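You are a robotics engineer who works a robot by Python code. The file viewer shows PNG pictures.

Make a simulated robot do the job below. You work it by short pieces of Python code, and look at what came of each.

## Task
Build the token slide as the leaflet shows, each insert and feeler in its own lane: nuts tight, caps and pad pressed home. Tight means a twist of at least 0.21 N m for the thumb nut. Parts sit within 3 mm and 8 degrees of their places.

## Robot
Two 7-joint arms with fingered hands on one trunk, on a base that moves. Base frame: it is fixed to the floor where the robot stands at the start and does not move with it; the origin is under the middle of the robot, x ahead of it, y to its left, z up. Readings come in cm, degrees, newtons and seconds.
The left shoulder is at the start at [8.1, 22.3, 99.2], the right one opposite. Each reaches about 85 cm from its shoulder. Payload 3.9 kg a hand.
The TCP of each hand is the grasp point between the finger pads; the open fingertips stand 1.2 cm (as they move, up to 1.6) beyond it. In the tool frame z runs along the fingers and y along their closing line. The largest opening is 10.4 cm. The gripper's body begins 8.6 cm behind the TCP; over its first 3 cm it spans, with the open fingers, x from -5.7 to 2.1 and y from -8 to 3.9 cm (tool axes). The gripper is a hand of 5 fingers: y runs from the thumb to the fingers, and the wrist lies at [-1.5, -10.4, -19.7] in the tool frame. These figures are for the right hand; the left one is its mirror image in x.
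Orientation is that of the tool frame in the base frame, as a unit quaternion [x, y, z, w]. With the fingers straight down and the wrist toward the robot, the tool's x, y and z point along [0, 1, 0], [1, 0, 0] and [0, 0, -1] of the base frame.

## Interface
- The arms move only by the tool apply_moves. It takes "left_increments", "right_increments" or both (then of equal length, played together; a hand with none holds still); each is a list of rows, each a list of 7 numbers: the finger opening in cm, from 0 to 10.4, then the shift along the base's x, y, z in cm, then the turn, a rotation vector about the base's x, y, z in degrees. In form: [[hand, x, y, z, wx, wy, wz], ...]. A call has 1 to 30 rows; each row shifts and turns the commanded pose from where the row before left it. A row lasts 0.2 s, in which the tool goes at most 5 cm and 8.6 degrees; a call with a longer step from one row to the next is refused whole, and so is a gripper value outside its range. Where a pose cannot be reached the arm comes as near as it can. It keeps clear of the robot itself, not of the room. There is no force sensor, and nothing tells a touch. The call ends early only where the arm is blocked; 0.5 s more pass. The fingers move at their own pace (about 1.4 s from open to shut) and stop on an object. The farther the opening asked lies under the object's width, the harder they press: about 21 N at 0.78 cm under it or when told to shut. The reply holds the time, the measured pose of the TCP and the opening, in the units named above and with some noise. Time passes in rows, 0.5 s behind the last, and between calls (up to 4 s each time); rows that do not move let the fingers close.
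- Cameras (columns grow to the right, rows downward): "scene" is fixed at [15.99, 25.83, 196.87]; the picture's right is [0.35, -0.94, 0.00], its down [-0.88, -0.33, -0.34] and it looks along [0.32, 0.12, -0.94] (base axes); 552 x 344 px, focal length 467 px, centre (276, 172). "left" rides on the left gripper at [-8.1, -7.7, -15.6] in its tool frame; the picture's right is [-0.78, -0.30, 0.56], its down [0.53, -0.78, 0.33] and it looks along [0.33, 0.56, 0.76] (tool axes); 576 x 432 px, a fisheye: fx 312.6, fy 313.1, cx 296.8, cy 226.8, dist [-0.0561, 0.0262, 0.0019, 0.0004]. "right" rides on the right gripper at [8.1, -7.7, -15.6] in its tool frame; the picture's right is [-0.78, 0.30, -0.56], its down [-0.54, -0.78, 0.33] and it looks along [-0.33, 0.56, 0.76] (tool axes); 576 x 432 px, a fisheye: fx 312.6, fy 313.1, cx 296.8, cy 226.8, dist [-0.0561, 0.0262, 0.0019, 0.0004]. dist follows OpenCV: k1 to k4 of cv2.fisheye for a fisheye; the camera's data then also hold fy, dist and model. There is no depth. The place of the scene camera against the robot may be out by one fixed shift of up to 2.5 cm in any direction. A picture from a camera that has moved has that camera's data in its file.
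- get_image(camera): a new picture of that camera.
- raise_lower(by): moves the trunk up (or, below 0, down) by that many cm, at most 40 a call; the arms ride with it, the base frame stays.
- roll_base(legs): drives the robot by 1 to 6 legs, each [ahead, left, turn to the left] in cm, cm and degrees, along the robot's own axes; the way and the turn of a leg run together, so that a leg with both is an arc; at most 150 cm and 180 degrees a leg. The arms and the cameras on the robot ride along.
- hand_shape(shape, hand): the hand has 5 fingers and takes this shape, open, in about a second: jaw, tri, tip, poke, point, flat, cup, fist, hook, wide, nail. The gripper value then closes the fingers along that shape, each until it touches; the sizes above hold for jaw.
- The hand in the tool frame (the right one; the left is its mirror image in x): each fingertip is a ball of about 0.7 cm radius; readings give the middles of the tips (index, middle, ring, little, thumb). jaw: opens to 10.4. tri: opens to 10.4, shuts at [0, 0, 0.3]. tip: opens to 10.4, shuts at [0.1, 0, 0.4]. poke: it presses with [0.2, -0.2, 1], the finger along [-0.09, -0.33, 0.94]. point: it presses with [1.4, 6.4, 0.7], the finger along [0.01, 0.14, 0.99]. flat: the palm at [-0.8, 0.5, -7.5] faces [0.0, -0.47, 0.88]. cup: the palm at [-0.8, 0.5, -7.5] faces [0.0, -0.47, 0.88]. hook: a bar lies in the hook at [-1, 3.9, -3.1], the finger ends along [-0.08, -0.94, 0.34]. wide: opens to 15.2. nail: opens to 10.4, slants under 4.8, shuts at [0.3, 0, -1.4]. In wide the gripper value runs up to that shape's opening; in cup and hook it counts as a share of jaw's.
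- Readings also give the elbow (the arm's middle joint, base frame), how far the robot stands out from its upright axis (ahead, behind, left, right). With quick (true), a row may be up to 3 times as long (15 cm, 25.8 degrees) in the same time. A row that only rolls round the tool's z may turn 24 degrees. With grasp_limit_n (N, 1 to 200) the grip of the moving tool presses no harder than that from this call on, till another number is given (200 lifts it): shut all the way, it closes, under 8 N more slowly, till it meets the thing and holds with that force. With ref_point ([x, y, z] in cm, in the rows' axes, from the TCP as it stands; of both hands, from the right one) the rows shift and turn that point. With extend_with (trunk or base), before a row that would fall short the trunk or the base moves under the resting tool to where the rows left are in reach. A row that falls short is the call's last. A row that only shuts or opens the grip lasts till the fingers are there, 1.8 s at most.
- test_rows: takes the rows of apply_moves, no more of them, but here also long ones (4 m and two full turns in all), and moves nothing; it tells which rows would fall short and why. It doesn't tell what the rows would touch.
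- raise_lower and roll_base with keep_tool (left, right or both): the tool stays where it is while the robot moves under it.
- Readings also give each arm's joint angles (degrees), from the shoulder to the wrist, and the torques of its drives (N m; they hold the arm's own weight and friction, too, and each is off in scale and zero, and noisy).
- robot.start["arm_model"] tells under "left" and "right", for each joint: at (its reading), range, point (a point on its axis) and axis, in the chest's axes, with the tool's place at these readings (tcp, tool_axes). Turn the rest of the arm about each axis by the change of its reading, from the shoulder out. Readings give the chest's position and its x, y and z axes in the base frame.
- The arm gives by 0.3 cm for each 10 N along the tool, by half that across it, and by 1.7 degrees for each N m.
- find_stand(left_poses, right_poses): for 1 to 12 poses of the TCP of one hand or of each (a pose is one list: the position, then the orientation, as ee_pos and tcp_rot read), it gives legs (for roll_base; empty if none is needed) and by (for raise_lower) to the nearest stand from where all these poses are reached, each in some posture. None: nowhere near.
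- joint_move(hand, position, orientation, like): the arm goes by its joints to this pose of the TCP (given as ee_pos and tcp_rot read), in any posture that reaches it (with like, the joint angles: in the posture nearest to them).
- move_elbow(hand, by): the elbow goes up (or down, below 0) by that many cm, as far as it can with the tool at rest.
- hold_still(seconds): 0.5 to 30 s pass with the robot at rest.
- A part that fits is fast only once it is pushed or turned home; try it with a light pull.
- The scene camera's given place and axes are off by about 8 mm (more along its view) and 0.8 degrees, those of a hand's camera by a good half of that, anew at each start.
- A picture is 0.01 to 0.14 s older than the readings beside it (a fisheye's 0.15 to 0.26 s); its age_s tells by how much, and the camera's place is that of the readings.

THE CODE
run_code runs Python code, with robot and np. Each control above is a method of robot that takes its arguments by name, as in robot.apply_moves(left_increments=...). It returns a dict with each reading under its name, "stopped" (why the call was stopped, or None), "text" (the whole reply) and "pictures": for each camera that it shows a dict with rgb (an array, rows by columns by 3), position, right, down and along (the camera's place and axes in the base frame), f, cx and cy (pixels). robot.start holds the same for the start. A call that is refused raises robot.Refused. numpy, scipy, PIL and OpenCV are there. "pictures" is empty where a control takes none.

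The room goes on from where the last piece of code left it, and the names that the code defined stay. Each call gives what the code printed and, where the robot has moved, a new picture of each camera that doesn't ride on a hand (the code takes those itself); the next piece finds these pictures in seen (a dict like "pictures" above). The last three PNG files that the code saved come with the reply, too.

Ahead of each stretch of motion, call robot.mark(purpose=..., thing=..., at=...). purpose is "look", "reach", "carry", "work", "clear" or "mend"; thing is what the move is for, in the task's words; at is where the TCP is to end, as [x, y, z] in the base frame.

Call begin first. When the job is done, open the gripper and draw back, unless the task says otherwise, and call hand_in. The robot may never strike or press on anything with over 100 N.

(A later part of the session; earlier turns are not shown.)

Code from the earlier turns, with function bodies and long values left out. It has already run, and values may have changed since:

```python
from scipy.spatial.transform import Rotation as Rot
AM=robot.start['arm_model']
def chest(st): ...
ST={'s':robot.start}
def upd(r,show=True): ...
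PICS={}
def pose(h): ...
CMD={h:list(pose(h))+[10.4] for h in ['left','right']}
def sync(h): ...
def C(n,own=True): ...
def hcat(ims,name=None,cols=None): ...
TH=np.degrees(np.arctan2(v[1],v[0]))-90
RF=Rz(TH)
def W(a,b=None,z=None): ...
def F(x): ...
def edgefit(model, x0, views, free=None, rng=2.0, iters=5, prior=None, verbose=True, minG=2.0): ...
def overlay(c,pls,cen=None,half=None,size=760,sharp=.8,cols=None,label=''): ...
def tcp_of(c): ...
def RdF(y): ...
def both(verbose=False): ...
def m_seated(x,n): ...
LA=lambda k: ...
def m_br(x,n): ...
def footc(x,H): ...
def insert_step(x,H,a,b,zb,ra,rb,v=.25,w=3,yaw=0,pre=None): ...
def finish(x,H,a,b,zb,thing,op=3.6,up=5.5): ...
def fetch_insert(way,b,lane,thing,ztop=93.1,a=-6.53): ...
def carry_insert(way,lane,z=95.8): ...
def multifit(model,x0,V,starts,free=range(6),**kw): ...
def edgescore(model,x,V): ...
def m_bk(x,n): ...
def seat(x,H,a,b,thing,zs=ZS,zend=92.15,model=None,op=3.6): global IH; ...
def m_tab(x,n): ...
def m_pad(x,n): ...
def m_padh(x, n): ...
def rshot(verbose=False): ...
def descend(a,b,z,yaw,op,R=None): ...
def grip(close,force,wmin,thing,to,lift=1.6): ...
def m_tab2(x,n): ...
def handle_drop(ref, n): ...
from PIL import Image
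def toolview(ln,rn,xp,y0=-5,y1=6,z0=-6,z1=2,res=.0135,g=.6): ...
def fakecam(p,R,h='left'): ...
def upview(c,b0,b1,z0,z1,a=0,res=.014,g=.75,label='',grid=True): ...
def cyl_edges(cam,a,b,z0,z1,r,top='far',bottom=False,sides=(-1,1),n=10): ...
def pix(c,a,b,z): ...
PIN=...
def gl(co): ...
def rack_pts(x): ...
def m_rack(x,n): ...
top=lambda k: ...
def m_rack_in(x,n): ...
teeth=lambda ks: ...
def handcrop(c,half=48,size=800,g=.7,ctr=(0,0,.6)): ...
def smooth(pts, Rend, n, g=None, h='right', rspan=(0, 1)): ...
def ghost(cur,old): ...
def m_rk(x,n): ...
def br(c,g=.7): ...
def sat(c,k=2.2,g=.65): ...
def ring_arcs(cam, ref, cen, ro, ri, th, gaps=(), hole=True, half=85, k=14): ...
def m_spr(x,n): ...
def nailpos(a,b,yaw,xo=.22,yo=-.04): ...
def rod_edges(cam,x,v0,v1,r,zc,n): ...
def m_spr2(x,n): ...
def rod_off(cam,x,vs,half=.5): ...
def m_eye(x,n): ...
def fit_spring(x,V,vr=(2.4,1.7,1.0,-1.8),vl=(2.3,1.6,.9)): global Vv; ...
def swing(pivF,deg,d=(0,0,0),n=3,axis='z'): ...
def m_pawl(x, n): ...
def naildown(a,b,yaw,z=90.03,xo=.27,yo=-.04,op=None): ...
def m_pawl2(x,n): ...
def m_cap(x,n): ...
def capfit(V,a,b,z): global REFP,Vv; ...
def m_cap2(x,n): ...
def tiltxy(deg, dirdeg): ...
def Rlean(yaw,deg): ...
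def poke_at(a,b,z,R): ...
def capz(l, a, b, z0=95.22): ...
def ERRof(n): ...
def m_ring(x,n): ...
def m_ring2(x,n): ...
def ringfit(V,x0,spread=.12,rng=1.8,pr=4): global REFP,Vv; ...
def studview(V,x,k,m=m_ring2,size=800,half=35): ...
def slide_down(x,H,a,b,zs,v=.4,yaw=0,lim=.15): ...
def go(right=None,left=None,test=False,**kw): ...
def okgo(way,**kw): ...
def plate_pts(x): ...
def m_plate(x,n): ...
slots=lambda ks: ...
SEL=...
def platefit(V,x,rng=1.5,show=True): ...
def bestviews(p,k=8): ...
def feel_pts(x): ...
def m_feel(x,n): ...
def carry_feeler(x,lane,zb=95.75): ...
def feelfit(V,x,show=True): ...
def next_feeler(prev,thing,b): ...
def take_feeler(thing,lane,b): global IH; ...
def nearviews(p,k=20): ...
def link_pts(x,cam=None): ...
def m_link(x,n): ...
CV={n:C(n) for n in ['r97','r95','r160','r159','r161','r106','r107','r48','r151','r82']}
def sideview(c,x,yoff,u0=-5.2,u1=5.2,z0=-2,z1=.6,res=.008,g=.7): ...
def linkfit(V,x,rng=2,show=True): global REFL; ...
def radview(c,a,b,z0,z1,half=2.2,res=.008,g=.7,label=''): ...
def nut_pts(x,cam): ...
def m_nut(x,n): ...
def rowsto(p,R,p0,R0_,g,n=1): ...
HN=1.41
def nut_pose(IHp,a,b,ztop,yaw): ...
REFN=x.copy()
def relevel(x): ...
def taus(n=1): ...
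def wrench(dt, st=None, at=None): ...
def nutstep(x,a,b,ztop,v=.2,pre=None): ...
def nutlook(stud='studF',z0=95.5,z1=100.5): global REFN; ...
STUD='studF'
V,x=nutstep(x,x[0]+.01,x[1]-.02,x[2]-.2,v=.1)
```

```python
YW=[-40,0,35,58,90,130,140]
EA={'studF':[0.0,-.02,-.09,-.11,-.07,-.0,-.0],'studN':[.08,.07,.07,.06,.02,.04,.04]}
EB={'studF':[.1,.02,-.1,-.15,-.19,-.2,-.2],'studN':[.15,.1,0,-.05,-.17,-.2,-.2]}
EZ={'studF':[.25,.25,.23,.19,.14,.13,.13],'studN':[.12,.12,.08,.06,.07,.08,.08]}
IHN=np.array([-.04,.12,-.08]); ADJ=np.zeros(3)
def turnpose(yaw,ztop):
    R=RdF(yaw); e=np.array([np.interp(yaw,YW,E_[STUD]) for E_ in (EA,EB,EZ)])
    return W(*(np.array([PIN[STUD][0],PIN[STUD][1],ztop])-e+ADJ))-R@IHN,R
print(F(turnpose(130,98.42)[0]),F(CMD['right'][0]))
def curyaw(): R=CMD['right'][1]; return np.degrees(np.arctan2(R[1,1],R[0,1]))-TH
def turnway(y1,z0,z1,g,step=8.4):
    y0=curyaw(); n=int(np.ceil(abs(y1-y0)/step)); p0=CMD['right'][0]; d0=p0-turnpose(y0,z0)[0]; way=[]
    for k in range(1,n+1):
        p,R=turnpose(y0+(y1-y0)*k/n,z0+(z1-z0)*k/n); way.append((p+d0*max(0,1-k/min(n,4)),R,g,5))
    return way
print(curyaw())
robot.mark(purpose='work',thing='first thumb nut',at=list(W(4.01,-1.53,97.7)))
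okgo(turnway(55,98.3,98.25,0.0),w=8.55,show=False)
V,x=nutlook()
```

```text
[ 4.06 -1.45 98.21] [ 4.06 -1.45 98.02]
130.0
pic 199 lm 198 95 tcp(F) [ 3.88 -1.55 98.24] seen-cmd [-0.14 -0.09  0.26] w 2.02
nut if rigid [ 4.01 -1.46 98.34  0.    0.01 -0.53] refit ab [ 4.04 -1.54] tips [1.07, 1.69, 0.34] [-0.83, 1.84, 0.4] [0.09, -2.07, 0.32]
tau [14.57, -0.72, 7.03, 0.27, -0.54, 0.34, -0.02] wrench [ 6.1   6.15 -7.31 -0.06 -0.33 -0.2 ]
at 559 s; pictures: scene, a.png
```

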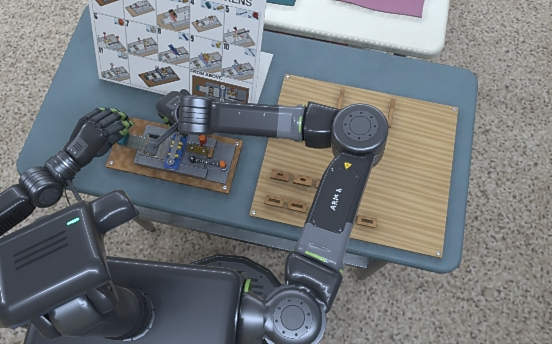

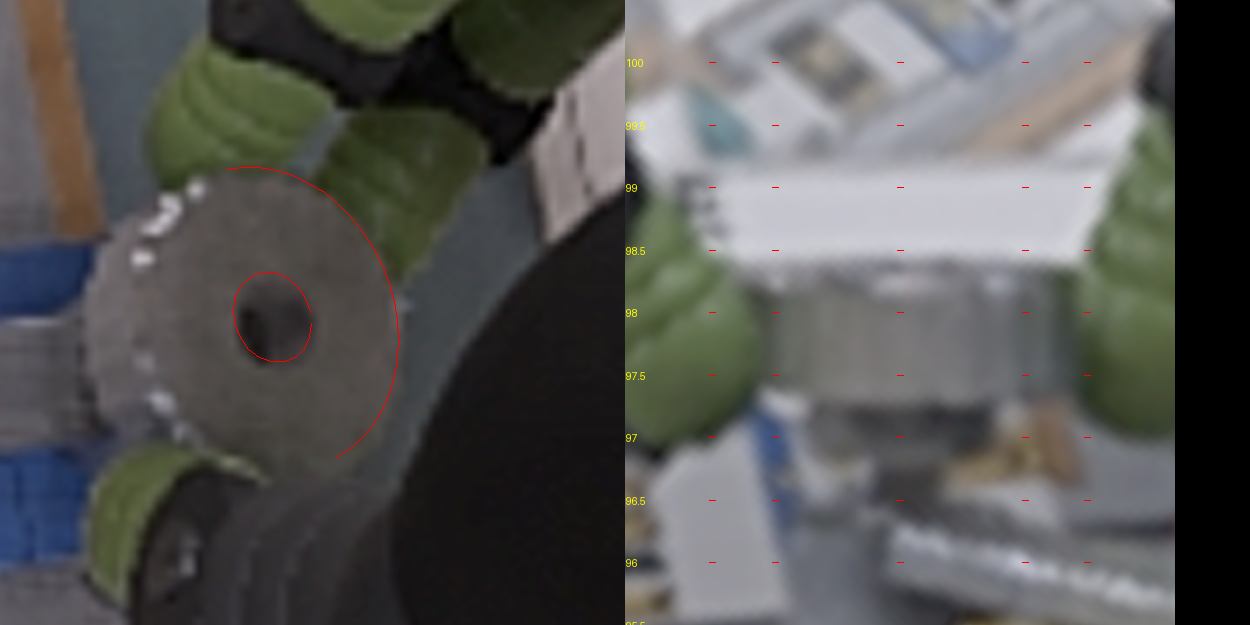

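```python
def linkframes(q):
    m=AM['right']; R=np.eye(3); t=np.zeros(3); pts=[];axs=[];Rs=[]
    for i in range(7):
        a=np.array(m['axis'][i]);a=a/np.linalg.norm(a); p=np.array(m['point'][i]); pts.append(R@p+t); axs.append(R@a)
        Ri=Rot.from_rotvec(a*np.radians(q[i]-m['at'][i])).as_matrix(); t=R@(p-Ri@p)+t; R=R@Ri; Rs.append(R)
    return np.array(pts),np.array(axs),Rs
def greg(st):
    up=chest(st)[1].T@[0,0,1.]; pts,axs,Rs=linkframes(st['right_joint angles']); X=[]
    for i in range(7):
        u=np.cross(up,axs[i]); X.append(np.r_[np.concatenate([u@Rs[j] for j in range(i,7)]),1])
    return X
def gfit(extra=()):
    global GC
    S_=[PICS[n]['st'] for n in PICS if n[0]=='r' and 'st' in PICS[n] and 'right_joint torques' in PICS[n]['st'] and n not in GSKIP]+list(extra)
    Xs=[greg(s) for s in S_]; T=np.array([s['right_joint torques'] for s in S_]); GC=[]; sd=[]
    for i in range(7):
        X=np.array([x_[i] for x_ in Xs]); y=T[:,i]; w=np.ones(len(y))
        for it in range(15):
            c=np.linalg.solve((X*w[:,None]).T@X+1e-5*np.eye(X.shape[1]),(X*w[:,None]).T@y); r=y-X@c; s=1.48*np.median(abs(r))+1e-3; w=1/(1+(r/(2*s))**2)
        GC.append(c); sd.append(s)
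    print(len(S_),'resid sd',np.round(sd,3))
def gres(st=None):
    st=st or ST['s']; return np.array(st['right_joint torques'])-np.array([x_@c for x_,c in zip(greg(st),GC)])
GSKIP={'r196','r197','r198','r199'}
gfit()
for n in ['r187','r190','r191','r194','r195','r196','r197','r198','r199','r147','r149','r137']: s=PICS[n]['st']; print(n,np.round(gres(s),2),np.round(wrench(gres(s),s)[0],2))
```

```text
190 resid sd [0.23 0.43 0.11 0.1  0.03 0.03 0.02]
r187 [ 0.35 -0.31  0.25 -0.03  0.01  0.05  0.  ] [-0.02  0.05  0.65 -0.02 -0.    0.  ]
r190 [-0.23  0.01 -0.04 -0.03  0.01  0.   -0.01] [ 0.01  0.12 -0.23  0.01  0.02  0.03]
r191 [ 0.01  0.46  0.    0.09 -0.   -0.01  0.01] [-0.13 -0.23  0.11  0.02 -0.02 -0.02]
r194 [-0.01  0.35  0.03  0.13  0.   -0.01  0.02] [-0.09 -0.21  0.1   0.02 -0.01 -0.03]
r195 [ 0.04  0.17  0.02 -0.08  0.02 -0.01  0.01] [ 0.06 -0.16  0.11  0.01  0.02 -0.01]
r196 [ 0.03 -0.3   0.19 -0.39 -0.15  0.2  -0.05] [ 0.96  0.74 -0.11 -0.02  0.01  0.02]
r197 [-0.2  -0.25 -0.21 -0.05 -0.1   0.09 -0.03] [ 0.22  0.56 -0.81 -0.02 -0.01  0.01]
r198 [-1.29 -0.12 -1.13 -0.47 -0.55  0.14 -0.1 ] [ 1.13  1.03 -3.79 -0.03 -0.02  0.02]
r199 [-0.83 -0.3  -1.3  -0.58 -0.1  -0.16 -0.02] [ 1.45  1.39 -3.83 -0.02 -0.02 -0.03]
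r147 [ 0.03  0.52 -0.01  0.02  0.02  0.   -0.02] [ 0.   -0.42  0.17  0.04  0.03  0.05]
r149 [-0.34  0.2  -0.19  0.46  0.19 -0.01  0.01] [-1.02 -0.61  0.03  0.03  0.01  0.02]
r137 [ 0.13  0.25  0.17 -0.37 -0.24  0.06  0.01] [ 1.24  0.79 -0.38  0.02 -0.01  0.01]
at 559 s; pictures: none, as the robot has not moved
```

```python
def nutlook(z0=95.5,z1=100.5,name='a.png'):
    global REFN
    V=both(); rn,lnm=list(V); CV.update(V); t=F(tcp_of(V[rn])[0])
    x=np.r_[PIN[STUD][0],PIN[STUD][1],ZN,0,0,0,1.4,.42,.99,HN,.8]; REFN=x.copy(); SEL[rn]=['in','far']
    x2=edgefit(m_nut,x,{rn:V[rn]},free=[0,1,2],rng=2,verbose=False,prior=[.02,.02,1]+[1]*8)
    print('yaw %.0f'%curyaw(),'nut(right cam)',x2[:3],'tips',ST['s']['right_fingertips'][0],ST['s']['right_fingertips'][1],ST['s']['right_fingertips'][4]); print('wrench',np.round(wrench(gres())[0],2),'res',np.round(gres(),2))
    hcat([overlay(br(V[rn],.85),m_nut(x2,rn),size=625,half=45),radview(V[lnm],*PIN[STUD][:2],z0,z1)],name); return V,x2
ZN=98.3; ADJ=np.array([-.03,-.03,0])
okgo(turnway(-25,98.27,98.22,0.0),w=8.55,show=False)
V,x=nutlook()
```

```text
pic 200 lm 217 125 tcp(F) [ 3.88 -1.4  98.23] seen-cmd [-0.02  0.14  0.34] w 2.03
yaw -25 nut(right cam) [ 3.96 -1.53 98.38] tips [1.07, 1.69, 0.34] [-0.83, 1.84, 0.4] [0.04, -1.85, 0.3]
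wrench [ 0.09 -1.74 -4.32  0.01 -0.   -0.01] res [-1.28  0.72 -1.69 -0.09  0.49 -0.16 -0.07]
at 562 s; pictures: scene, a.png
```

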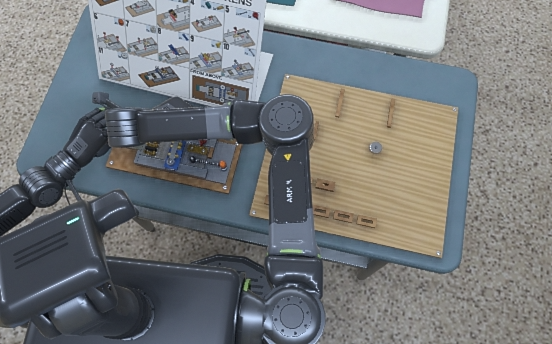

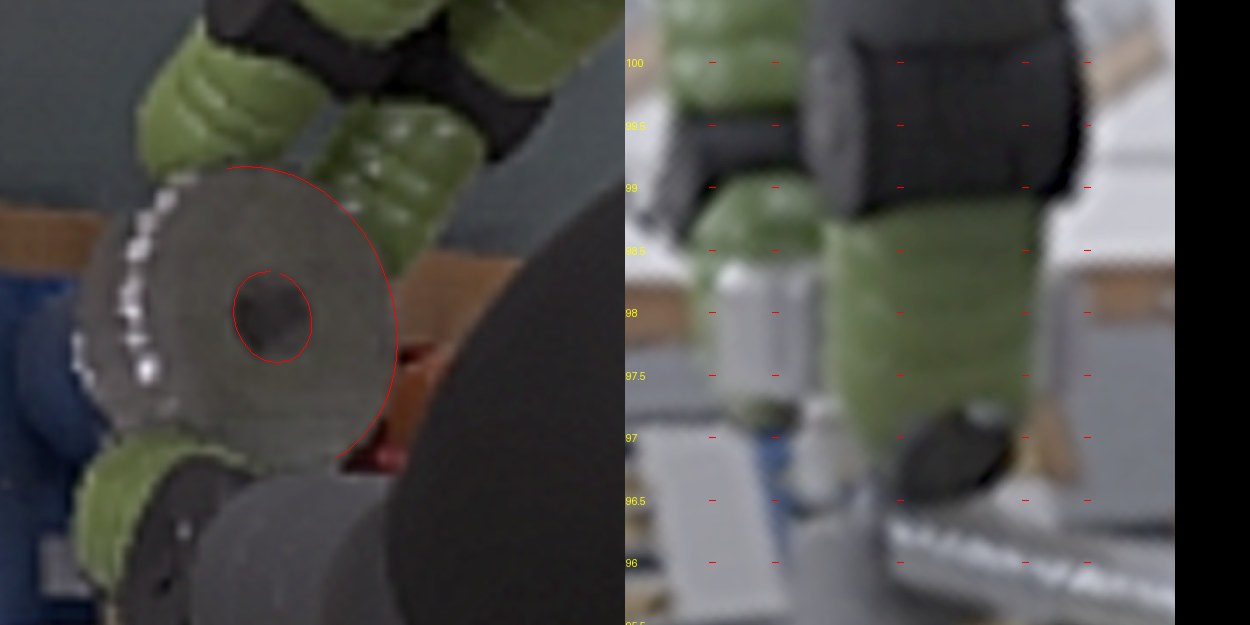

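```python
LC=C('l199')
def lpic(n): c=dict(LC); c['rgb']=PICS[n]['rgb']; return c
hcat([radview(lpic(n),4.01,-1.53,96,99,half=2,res=.005,label=n) for n in ['l197','l198','l199','l200']],'a.png',2)
```

```text
at 562 s; pictures: a.png
```

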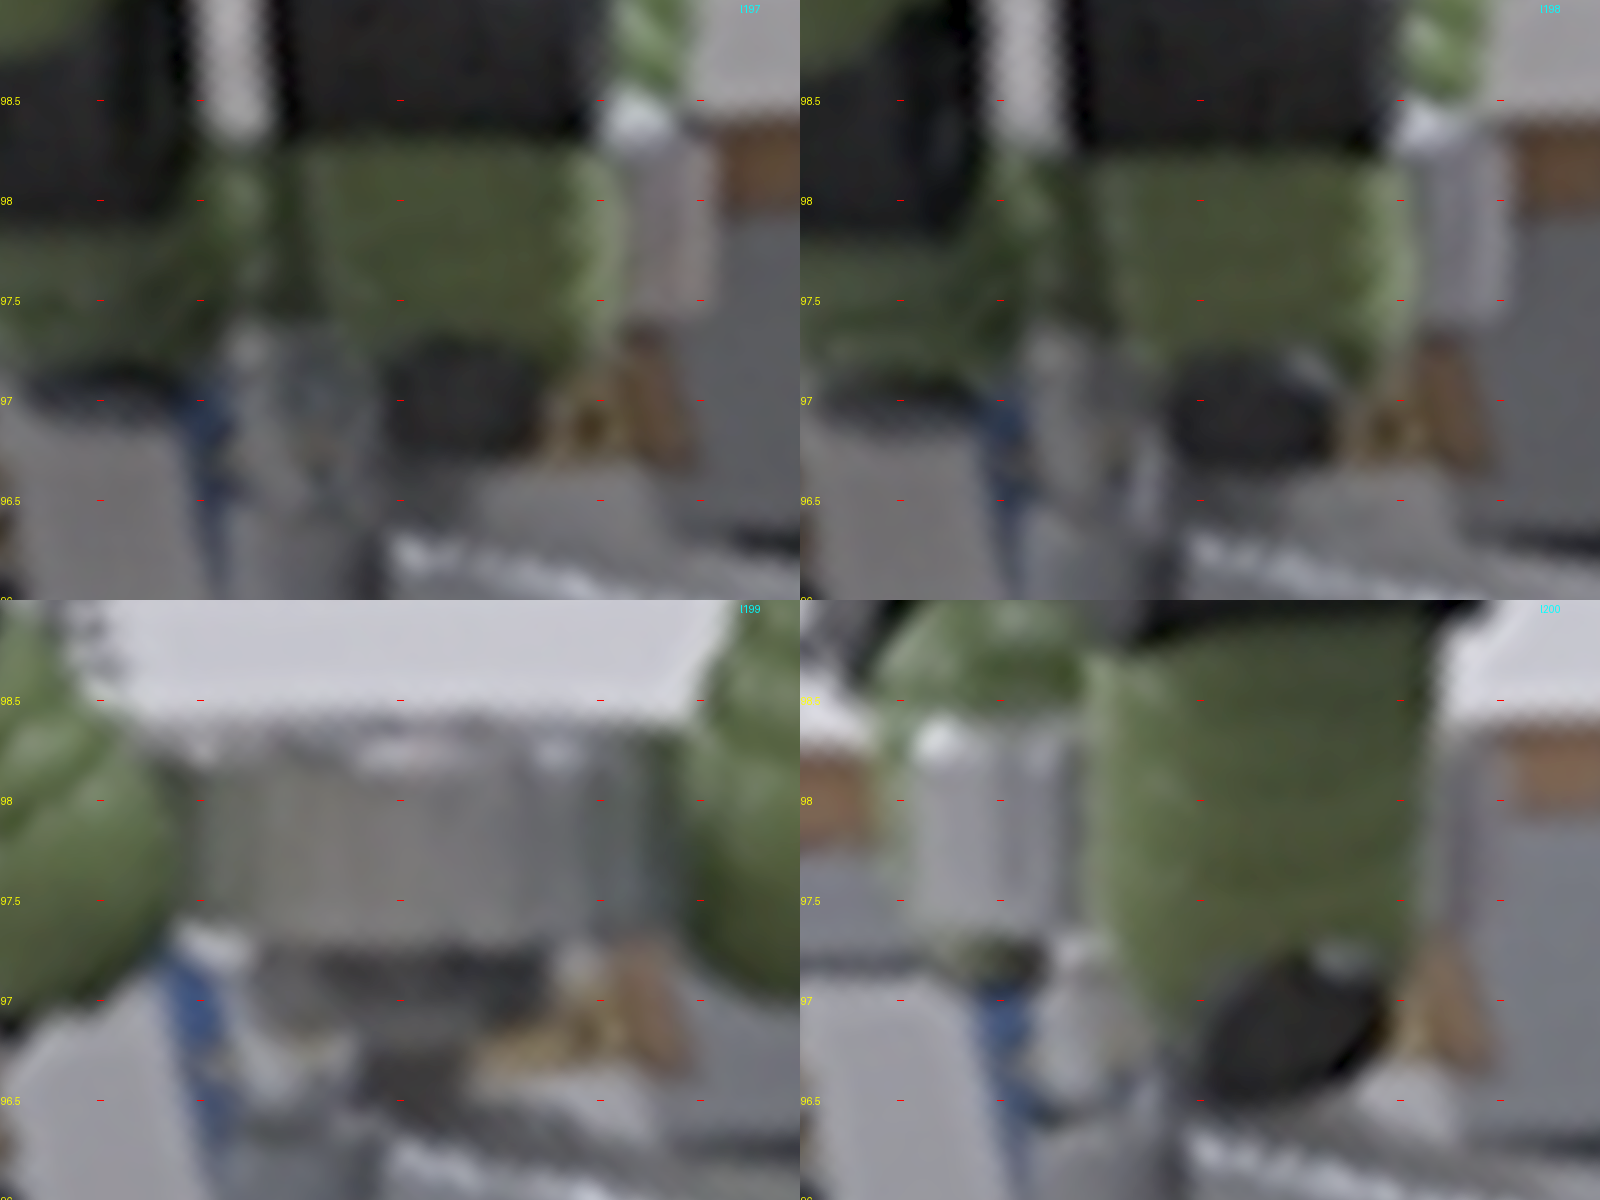

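```python
for yw in [140,130,110,90,70,55,35,15,0,-25,-40]: print(yw,np.round(F(turnpose(yw,98.3)[0]),2))
print(ST['s']['right_joint angles'], F(ST['s']['left_ee_pos']))
rows=[[4.0,0,0,0,0,0,15.]]*11+[[4.0,0,0,0,0,0,-15.]]*12
print(robot.test_rows(right_increments=rows)['text'])
c=C('r200'); print(F(c['position']))
Image.fromarray(V['l200']['rgb']).resize((1152,864),Image.LANCZOS).save('a.png')
```

```text
140 [ 4.05 -1.47 98.09]
130 [ 4.03 -1.48 98.09]
110 [ 4.02 -1.49 98.08]
90 [ 4.01 -1.49 98.08]
70 [ 4.   -1.49 98.05]
55 [ 3.99 -1.49 98.02]
35 [ 3.95 -1.5  97.99]
15 [ 3.9  -1.52 97.98]
0 [ 3.88 -1.54 97.97]
-25 [ 3.9  -1.54 97.97]
-40 [ 3.91 -1.55 97.97]
[88.6, -2.7, -95.1, 93.6, 58.1, -107.7, 125.2] [ 1.25 10.24 98.85]
every row is in reach
right fingertips at the last pose, as now bent (base frame): [[52.6, 63.6, 97.6], [51.8, 62.1, 97.6], [49.0, 61.9, 104.6], [48.2, 61.0, 105.1], [49.1, 64.9, 97.7]]
[ -0.01   9.14 114.11]
at 562 s; pictures: scene, a.png
```

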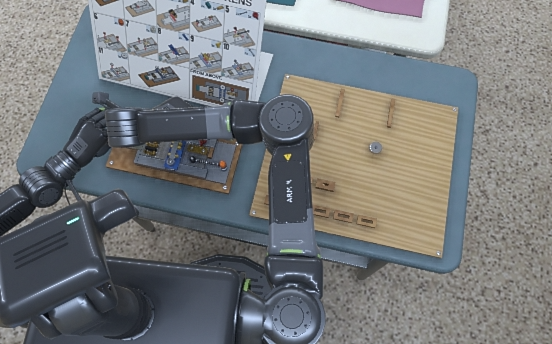

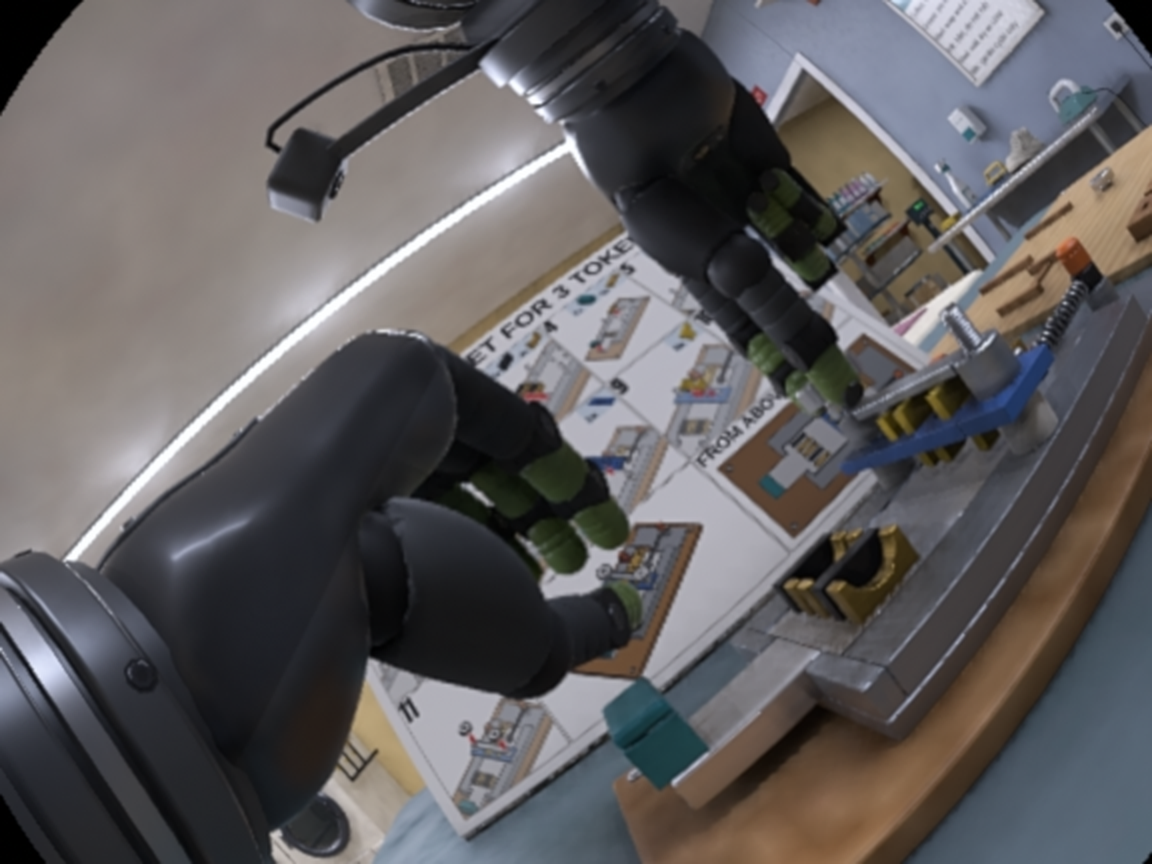

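```python
def rawmove(rows,**kw):
    r=robot.apply_moves(right_increments=[[float(v) for v in q] for q in rows],**kw); upd(r,False)
    p,R,g=CMD['right']
    for q in rows: p=p+np.array(q[1:4]); R=Rot.from_rotvec(q[4:7],degrees=True).as_matrix()@R; g=q[0]
    CMD['right']=[p,R,g]; er=Rot.from_matrix(pose('right')[1]@R.T).as_rotvec(degrees=True)
    if r['stopped'] or np.linalg.norm(pose('right')[0]-p)>1 or np.linalg.norm(er)>4: print(r['text'][:800]); sync('right'); raise RuntimeError('short')
    return r
def prof(total,vmax):
    a=abs(total)
    if a<=8.4: return [total]
    if a<=25.2: n=int(np.ceil(a/8.4)); return [total/n]*n
    n=int(np.ceil((a-16)/vmax)); mid=np.ones(n)
    if n>=4 and (a-16)/(n+1-.5)<=vmax*1.05 and vmax>16: n+=1; mid=np.ones(n); mid[0]=mid[-1]=.72
    mid=mid/mid.sum()*(a-16); return list(np.sign(total)*np.r_[8,mid,8])
def rollrows(total,g,vmax,d0=(0,0,0),d1=(0,0,0)):
    pr=prof(total,vmax); rows=[[g,0,0,0,0,0,w_] for w_ in pr]
    rows[0][1:4]=np.array(rows[0][1:4])+RF@d0; rows[-1][1:4]=np.array(rows[-1][1:4])+RF@d1; return rows
AX={'studF':(3.97,-1.49),'studN':(-4.08,-1.53)}; EZ0={'studF':.13,'studN':.08}
def cycle(zn,y0=150,dy=-180,op=4.0,force=8,dz=(-.06,-.06),vmax=14):
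    f=F(CMD['right'][0]); tg=np.array([*AX[STUD],zn-.06-EZ0[STUD]]); d=tg-f
    rows=[[op,0,0,0,0,0,0]]+rollrows(y0-curyaw(),op,22,d/2,d/2)+[[0,0,0,0,0,0,0]]+rollrows(dy,0,vmax,(0,0,dz[0]),(0,0,dz[1]))
    assert len(rows)<=30
    t0=ST['s']['clock']; rawmove(rows,grasp_limit_n=force); print('cycle',len(rows),'rows',round(ST['s']['clock']-t0,1),'s')
print(prof(175,22),prof(-180,14))
ZN=98.32; cycle(ZN); ZN-=.06
V,x=nutlook()
hcat([radview(lpic(n),4.01,-1.53,96,99,half=2,res=.005,label=n) for n in ['l200',list(V)[1]]],'b.png',2)
```

```text
[np.float64(8.0), np.float64(13.56398104265403), np.float64(18.838862559241708), np.float64(18.838862559241708), np.float64(18.838862559241708), np.float64(18.838862559241708), np.float64(18.838862559241708), np.float64(18.838862559241708), np.float64(18.838862559241708), np.float64(13.56398104265403), np.float64(8.0)] [np.float64(-8.0), np.float64(-13.666666666666666), np.float64(-13.666666666666666), np.float64(-13.666666666666666), np.float64(-13.666666666666666), np.float64(-13.666666666666666), np.float64(-13.666666666666666), np.float64(-13.666666666666666), np.float64(-13.666666666666666), np.float64(-13.666666666666666), np.float64(-13.666666666666666), np.float64(-13.666666666666666), np.float64(-13.666666666666666), np.float64(-8.0)]
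cycle 27 rows 8.2 s
pic 201 lm 178 125 tcp(F) [ 3.98 -1.4  98.19] seen-cmd [0.01 0.09 0.18] w 2.37
yaw -30 nut(right cam) [ 3.96 -1.53 98.32] tips [1.07, 1.69, 0.34] [-0.87, 1.69, 0.54] [0.02, -2.03, 0.27]
wrench [-1.53 -0.21 -2.35  0.02 -0.    0.05] res [-0.45 -0.39 -0.8   0.56  0.53  0.17 -0.1 ]
at 571 s; pictures: scene, a.png, b.png
```

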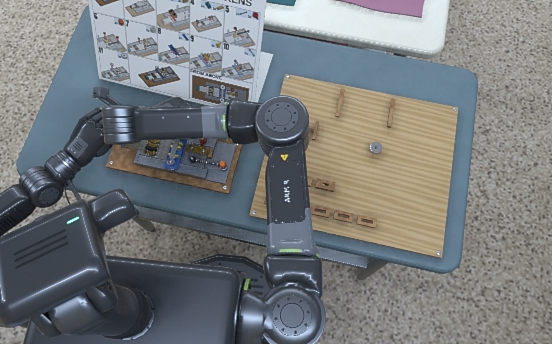

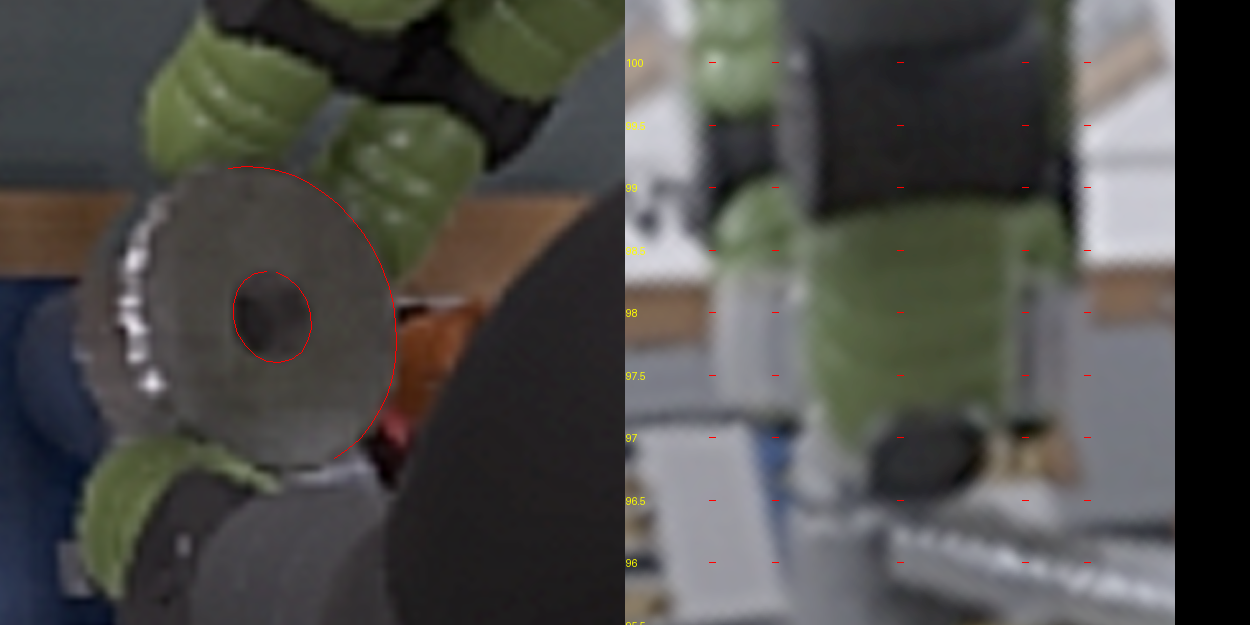

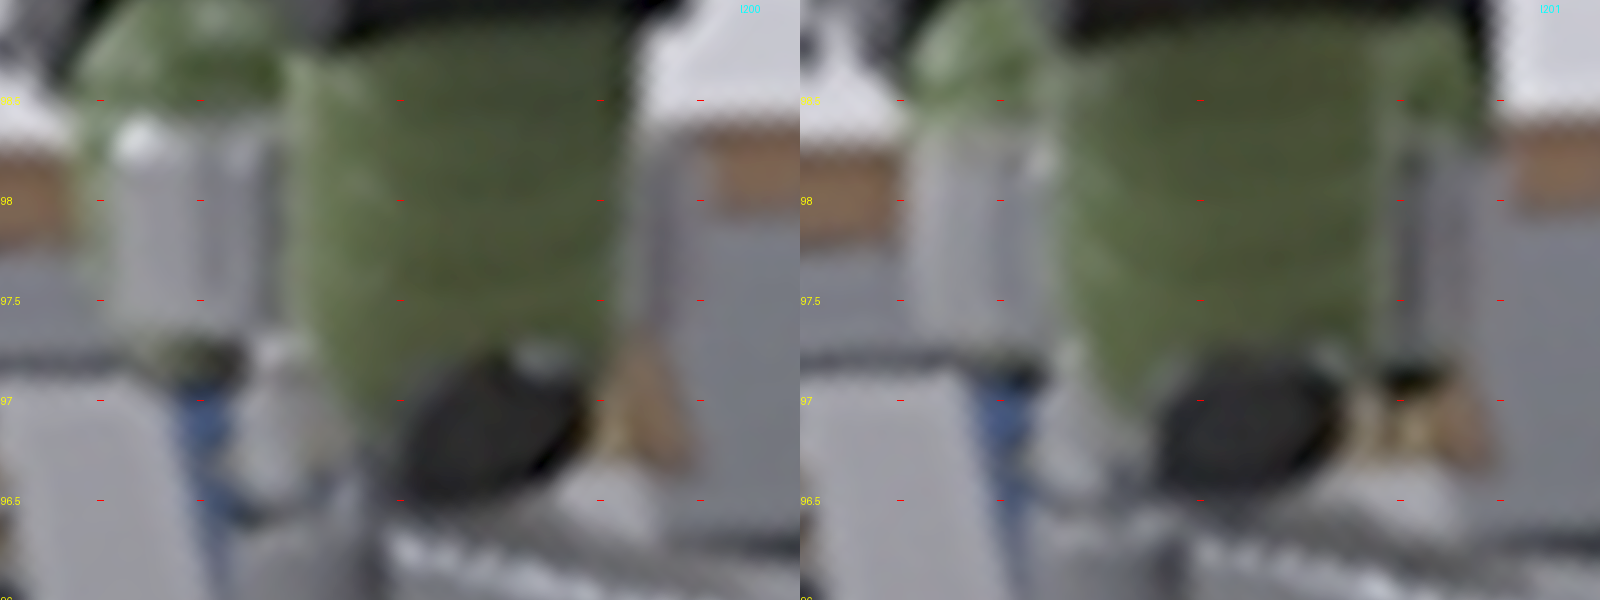

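```python
LOG=[]
def run_down(k):
    global ZN,V
    ims=[]
    for i in range(k):
        cycle(ZN); ZN-=.0625
        V,x=nutlook(); w_=wrench(gres())[0]; LOG.append((list(V)[0],ZN,x[2],w_))
        ims.append(radview(lpic(list(V)[1]),*PIN[STUD][:2],96,99,half=2,res=.005,label=list(V)[1]))
        if w_[5]<-.09 or np.abs(w_[:3]).max()>8: print('LOAD'); break
    hcat(ims,'b.png',2)
ZN=98.25; run_down(3)
```

```text
cycle 27 rows 8.2 s
pic 202 lm 185 123 tcp(F) [ 3.96 -1.41 98.13] seen-cmd [-0.01  0.08  0.19] w 2.18
yaw -30 nut(right cam) [ 3.96 -1.53 98.26] tips [1.07, 1.69, 0.34] [-0.87, 1.69, 0.54] [0.07, -2.08, 0.31]
wrench [-1.6  -0.91 -3.06 -0.02 -0.03 -0.02] res [-1.14 -0.5  -1.12  0.35  0.62 -0.01 -0.08]
cycle 27 rows 8.3 s
pic 203 lm 177 120 tcp(F) [ 4.02 -1.37 98.07] seen-cmd [0.05 0.12 0.2 ] w 2.22
yaw -30 nut(right cam) [ 3.98 -1.53 98.19] tips [0.94, 1.73, 0.39] [-0.87, 1.69, 0.54] [-0.08, -2.05, 0.3]
wrench [-1.3  -1.   -0.43  0.04 -0.01  0.05] res [ 0.08  0.24 -0.37  0.59  0.33 -0.09 -0.08]
cycle 27 rows 8.2 s
pic 204 lm 181 108 tcp(F) [ 3.99 -1.4  97.99] seen-cmd [0.02 0.09 0.18] w 2.19
yaw -30 nut(right cam) [ 3.98 -1.53 98.12] tips [0.94, 1.73, 0.39] [-0.96, 1.69, 0.48] [-0.03, -2.0, 0.33]
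wrench [-1.23 -0.63 -0.94  0.04  0.    0.04] res [-0.09  0.17 -0.43  0.55  0.36  0.01 -0.07]
at 597 s; pictures: scene, a.png, b.png
```

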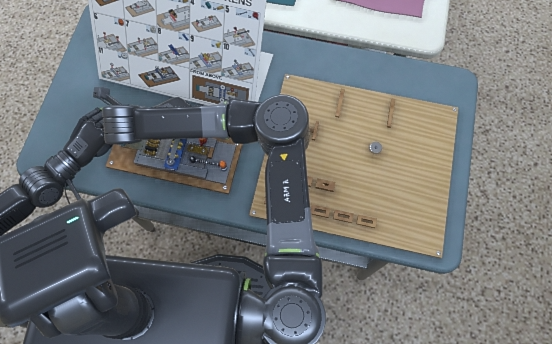

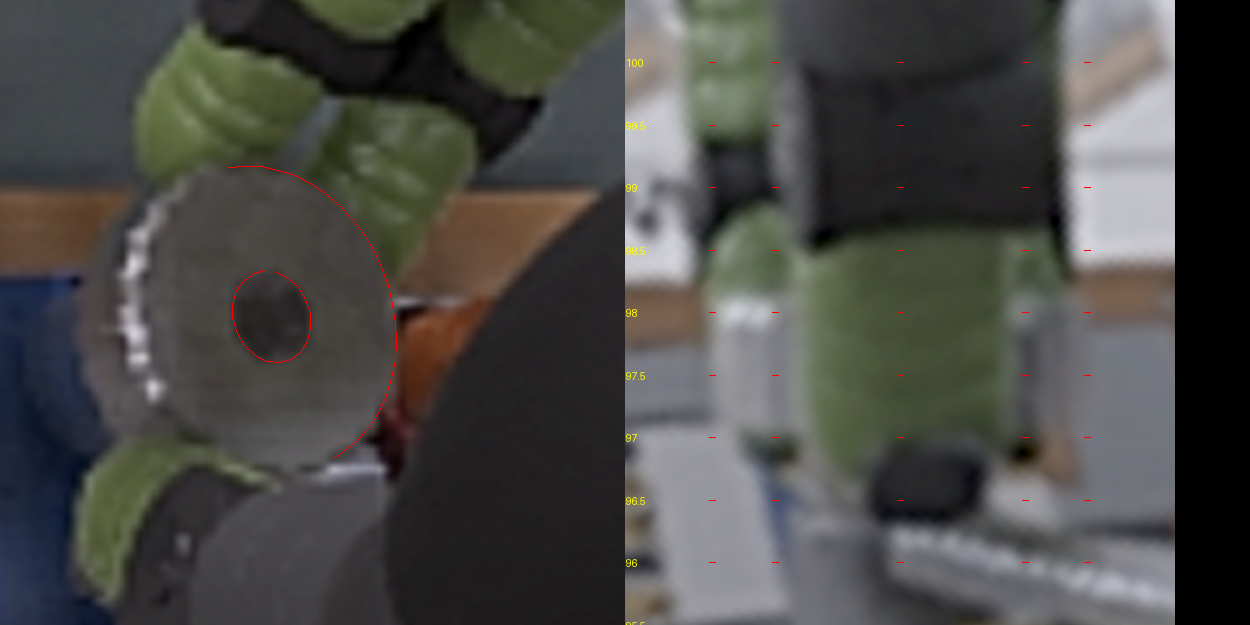

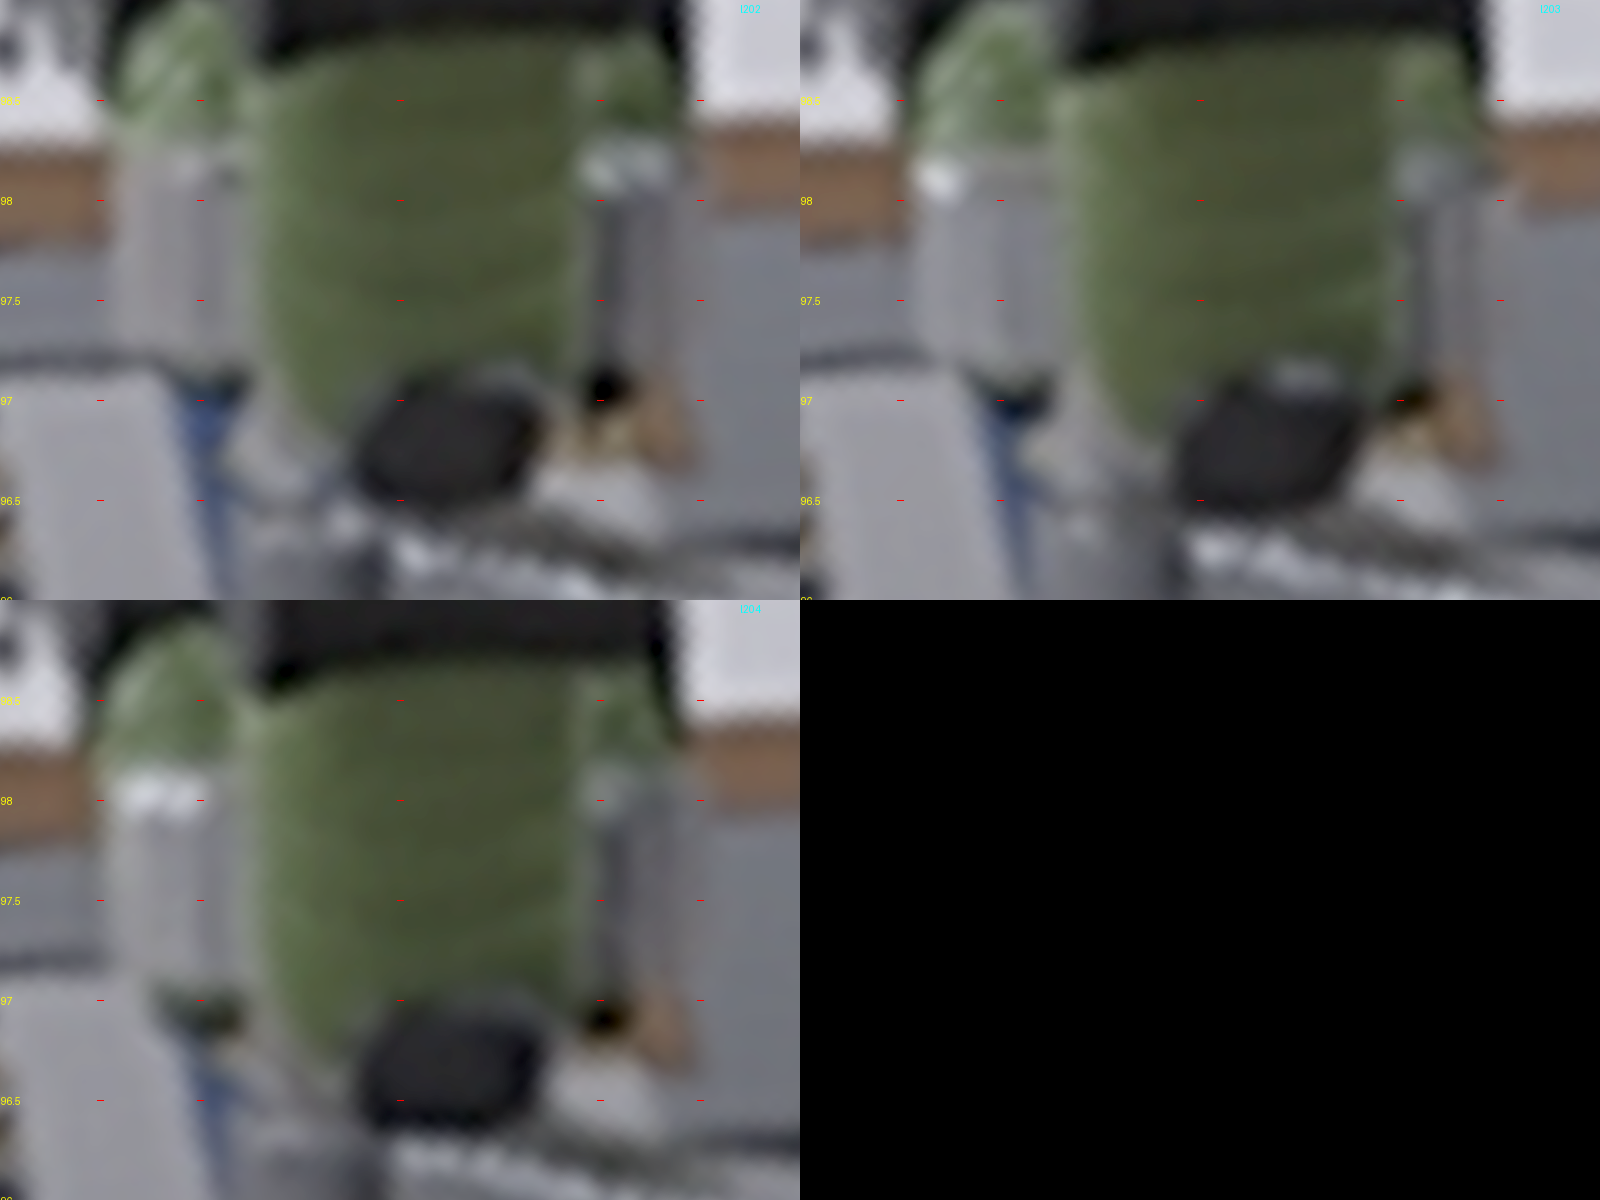

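```python
def run_down(k):
    global ZN,V
    ims=[]
    for i in range(k):
        cycle(max(ZN+.03,97.88),dz=(-.04,-.05)); ZN-=.0625
        V,x=nutlook(); w_=wrench(gres())[0]; LOG.append((list(V)[0],ZN,x[2],w_))
        ims.append(radview(lpic(list(V)[1]),*PIN[STUD][:2],96,99,half=2,res=.005,label=list(V)[1]))
        if w_[5]<-.06 or np.abs(w_[:3]).max()>8: print('LOAD'); break
    hcat(ims,'b.png',2)
print(ZN); run_down(4)
```

```text
98.0625
cycle 27 rows 8.3 s
pic 205 lm 184 127 tcp(F) [ 4.   -1.41 97.99] seen-cmd [0.03 0.08 0.18] w 2.36
yaw -30 nut(right cam) [ 3.98 -1.53 98.07] tips [0.94, 1.73, 0.39] [-0.96, 1.69, 0.48] [-0.01, -2.12, 0.2]
wrench [-0.93 -0.73 -0.4   0.04 -0.    0.04] res [ 0.2   0.21 -0.33  0.45  0.26 -0.05 -0.06]
cycle 27 rows 7.9 s
pic 206 lm 188 125 tcp(F) [ 4.01 -1.42 97.95] seen-cmd [0.04 0.07 0.2 ] w 2.25
yaw -30 nut(right cam) [ 3.95 -1.52 98.01] tips [0.9, 1.59, 0.39] [-0.89, 1.69, 0.35] [0.03, -2.08, 0.3]
wrench [-1.8  -1.9  -3.14  0.03  0.04  0.  ] res [-1.15  0.51 -1.26  0.4   0.78 -0.15 -0.12]
cycle 27 rows 7.7 s
pic 207 lm 177 126 tcp(F) [ 4.06 -1.37 97.83] seen-cmd [0.09 0.12 0.14] w 2.26
yaw -30 nut(right cam) [ 3.97 -1.52 97.94] tips [1.03, 1.48, 0.38] [-0.91, 1.71, 0.4] [-0.18, -2.07, 0.27]
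wrench [-1.45 -1.79 -2.17  0.05  0.02  0.02] res [-0.36  0.69 -1.06  0.54  0.6  -0.15 -0.09]
cycle 27 rows 8.0 s
pic 208 lm 182 124 tcp(F) [ 3.93 -1.55 97.76] seen-cmd [-0.04 -0.06  0.13] w 2.32
yaw -30 nut(right cam) [ 3.96 -1.53 97.95] tips [1.02, 1.8, 0.37] [-0.91, 1.62, 0.36] [-0.2, -2.04, 0.3]
wrench [ 0.52  3.01 -1.53 -0.03 -0.03 -0.15] res [ 0.13 -1.34  0.04 -0.19 -0.12  0.61  0.19]
LOAD
at 631 s; pictures: scene, a.png, b.png
```

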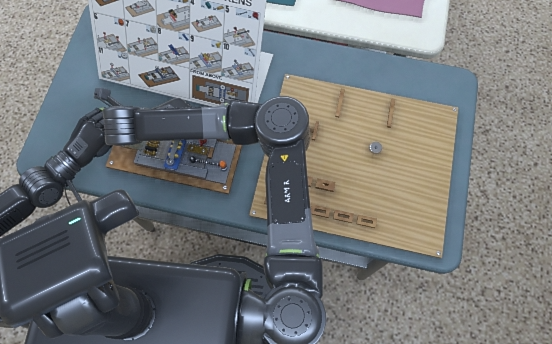

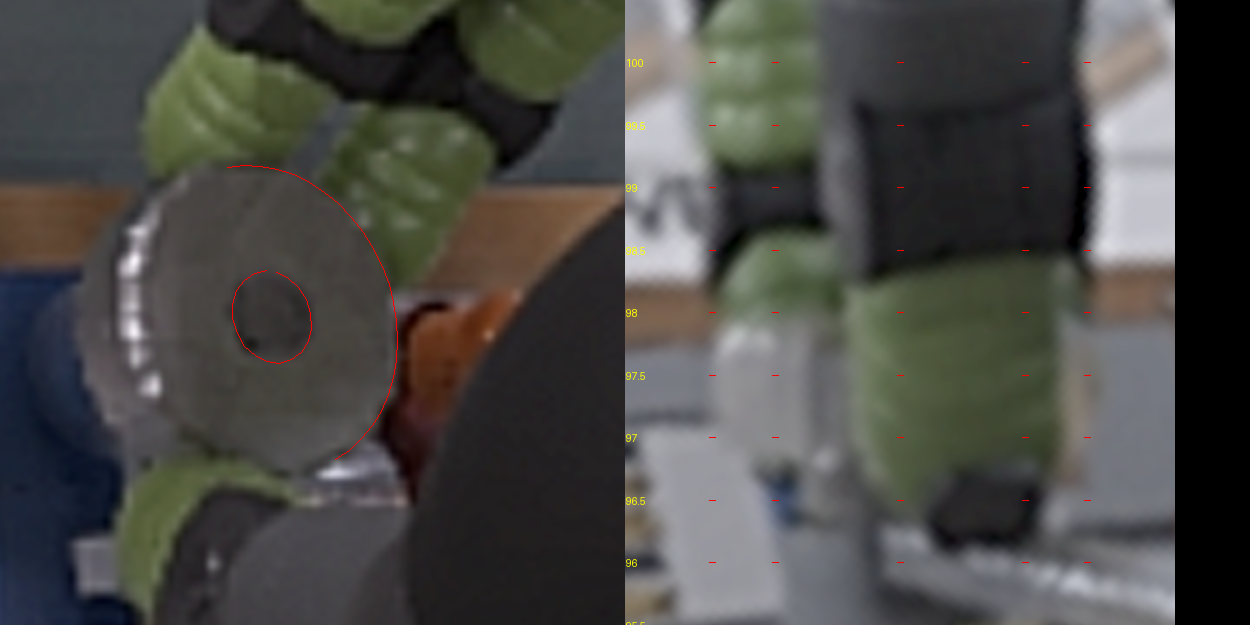

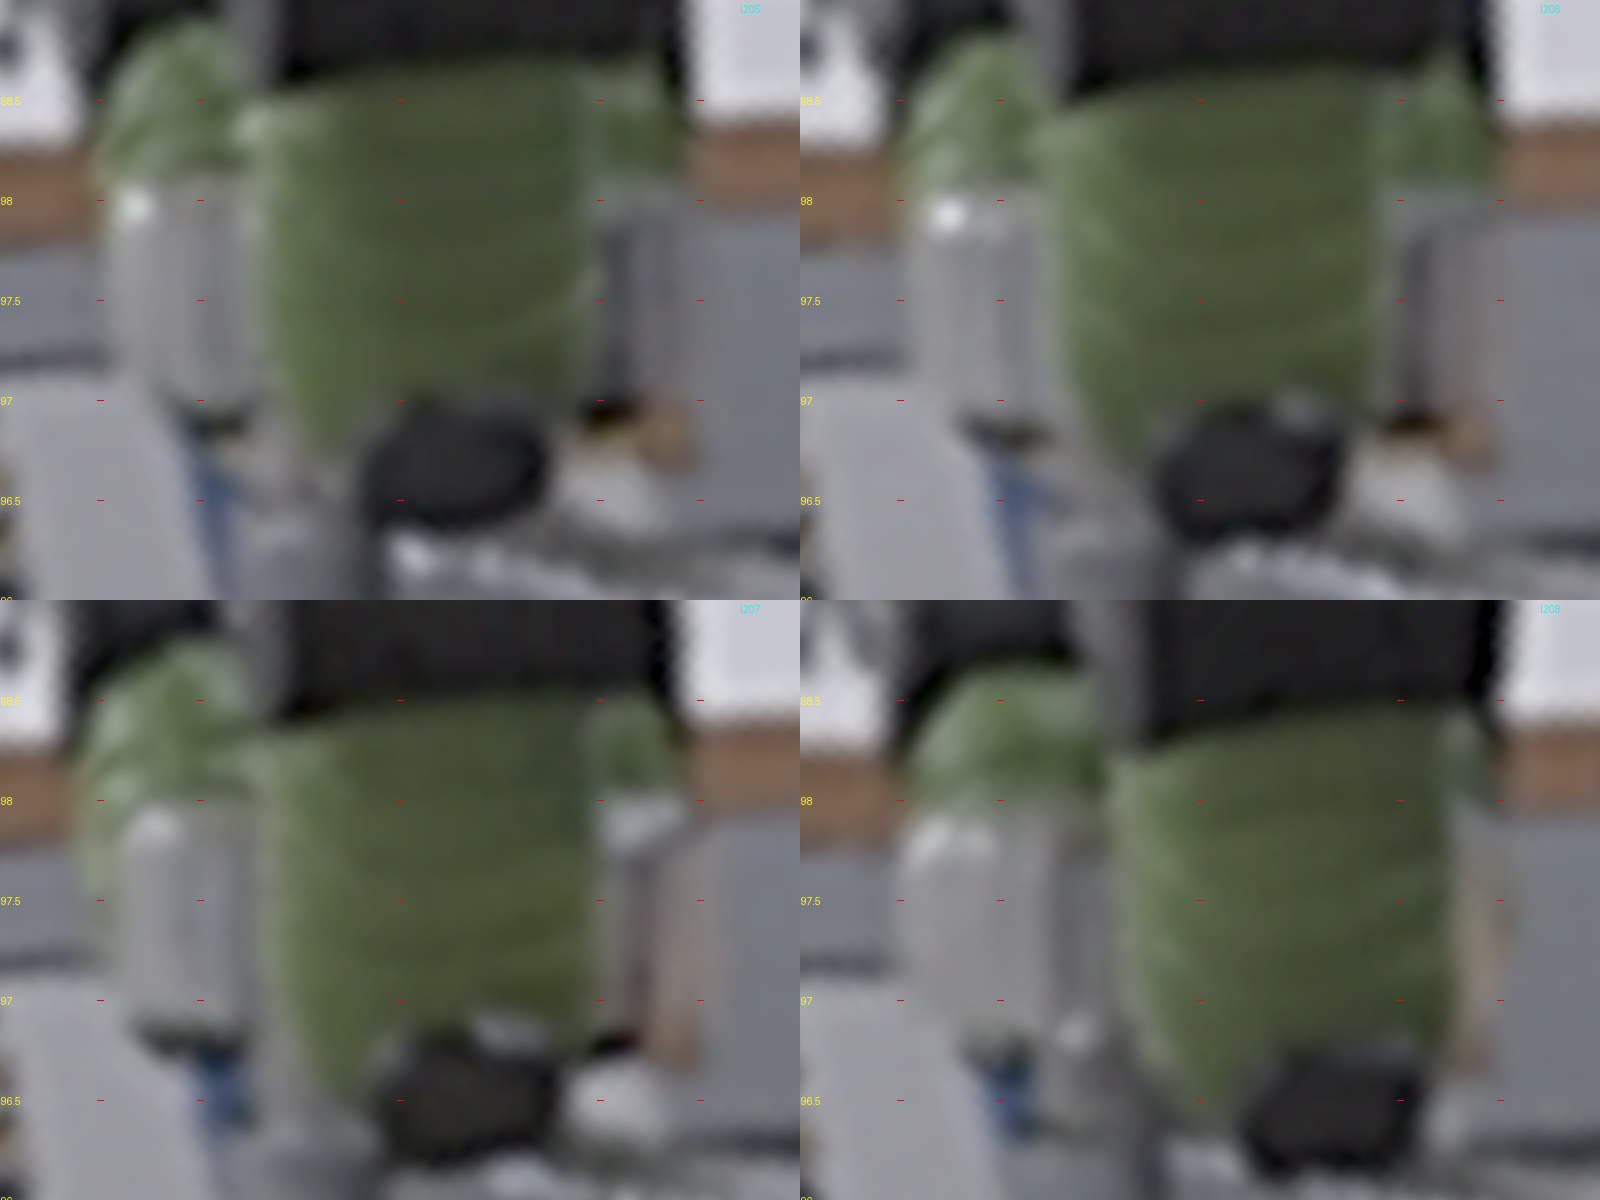

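```python
def firm(y0,dy,force,z):
    f=F(CMD['right'][0]); d=np.array([*AX[STUD],z])-f
    rows=[[4.0,0,0,0,0,0,0]]+rollrows(y0-curyaw(),4.0,22,d/2,d/2)+[[0,0,0,0,0,0,0]]+rollrows(dy,0,8.4)
    rawmove(rows,grasp_limit_n=force)
def wavg(n=3):
    G=[gres()]
    for i in range(n-1): upd(robot.hold_still(seconds=.5),False); G.append(gres())
    w_=wrench(np.mean(G,0))[0]; print('yaw %.0f'%curyaw(),'wrench',np.round(w_,2),'J7',np.round([g[6] for g in G],2)); return w_
ZN=97.88; firm(110,-40,16,97.66)
print(np.round(wrench(gres())[0],2))
V,x=nutlook()
```

```text
[ 2.93 -2.25  1.54 -0.   -0.06 -0.34]
pic 209 lm 158 94 tcp(F) [ 3.65 -1.59 97.76] seen-cmd [-0.32 -0.1   0.1 ] w 1.92
yaw 70 nut(right cam) [ 4.   -1.53 97.87] tips [0.86, 1.58, 0.39] [-0.91, 1.82, 0.38] [-0.34, -1.88, 0.34]
wrench [ 2.08 -2.54  1.8   0.    0.04 -0.22] res [ 1.3   1.78 -0.   -1.42 -0.26 -0.46  0.09]
at 637 s; pictures: scene, a.png
```

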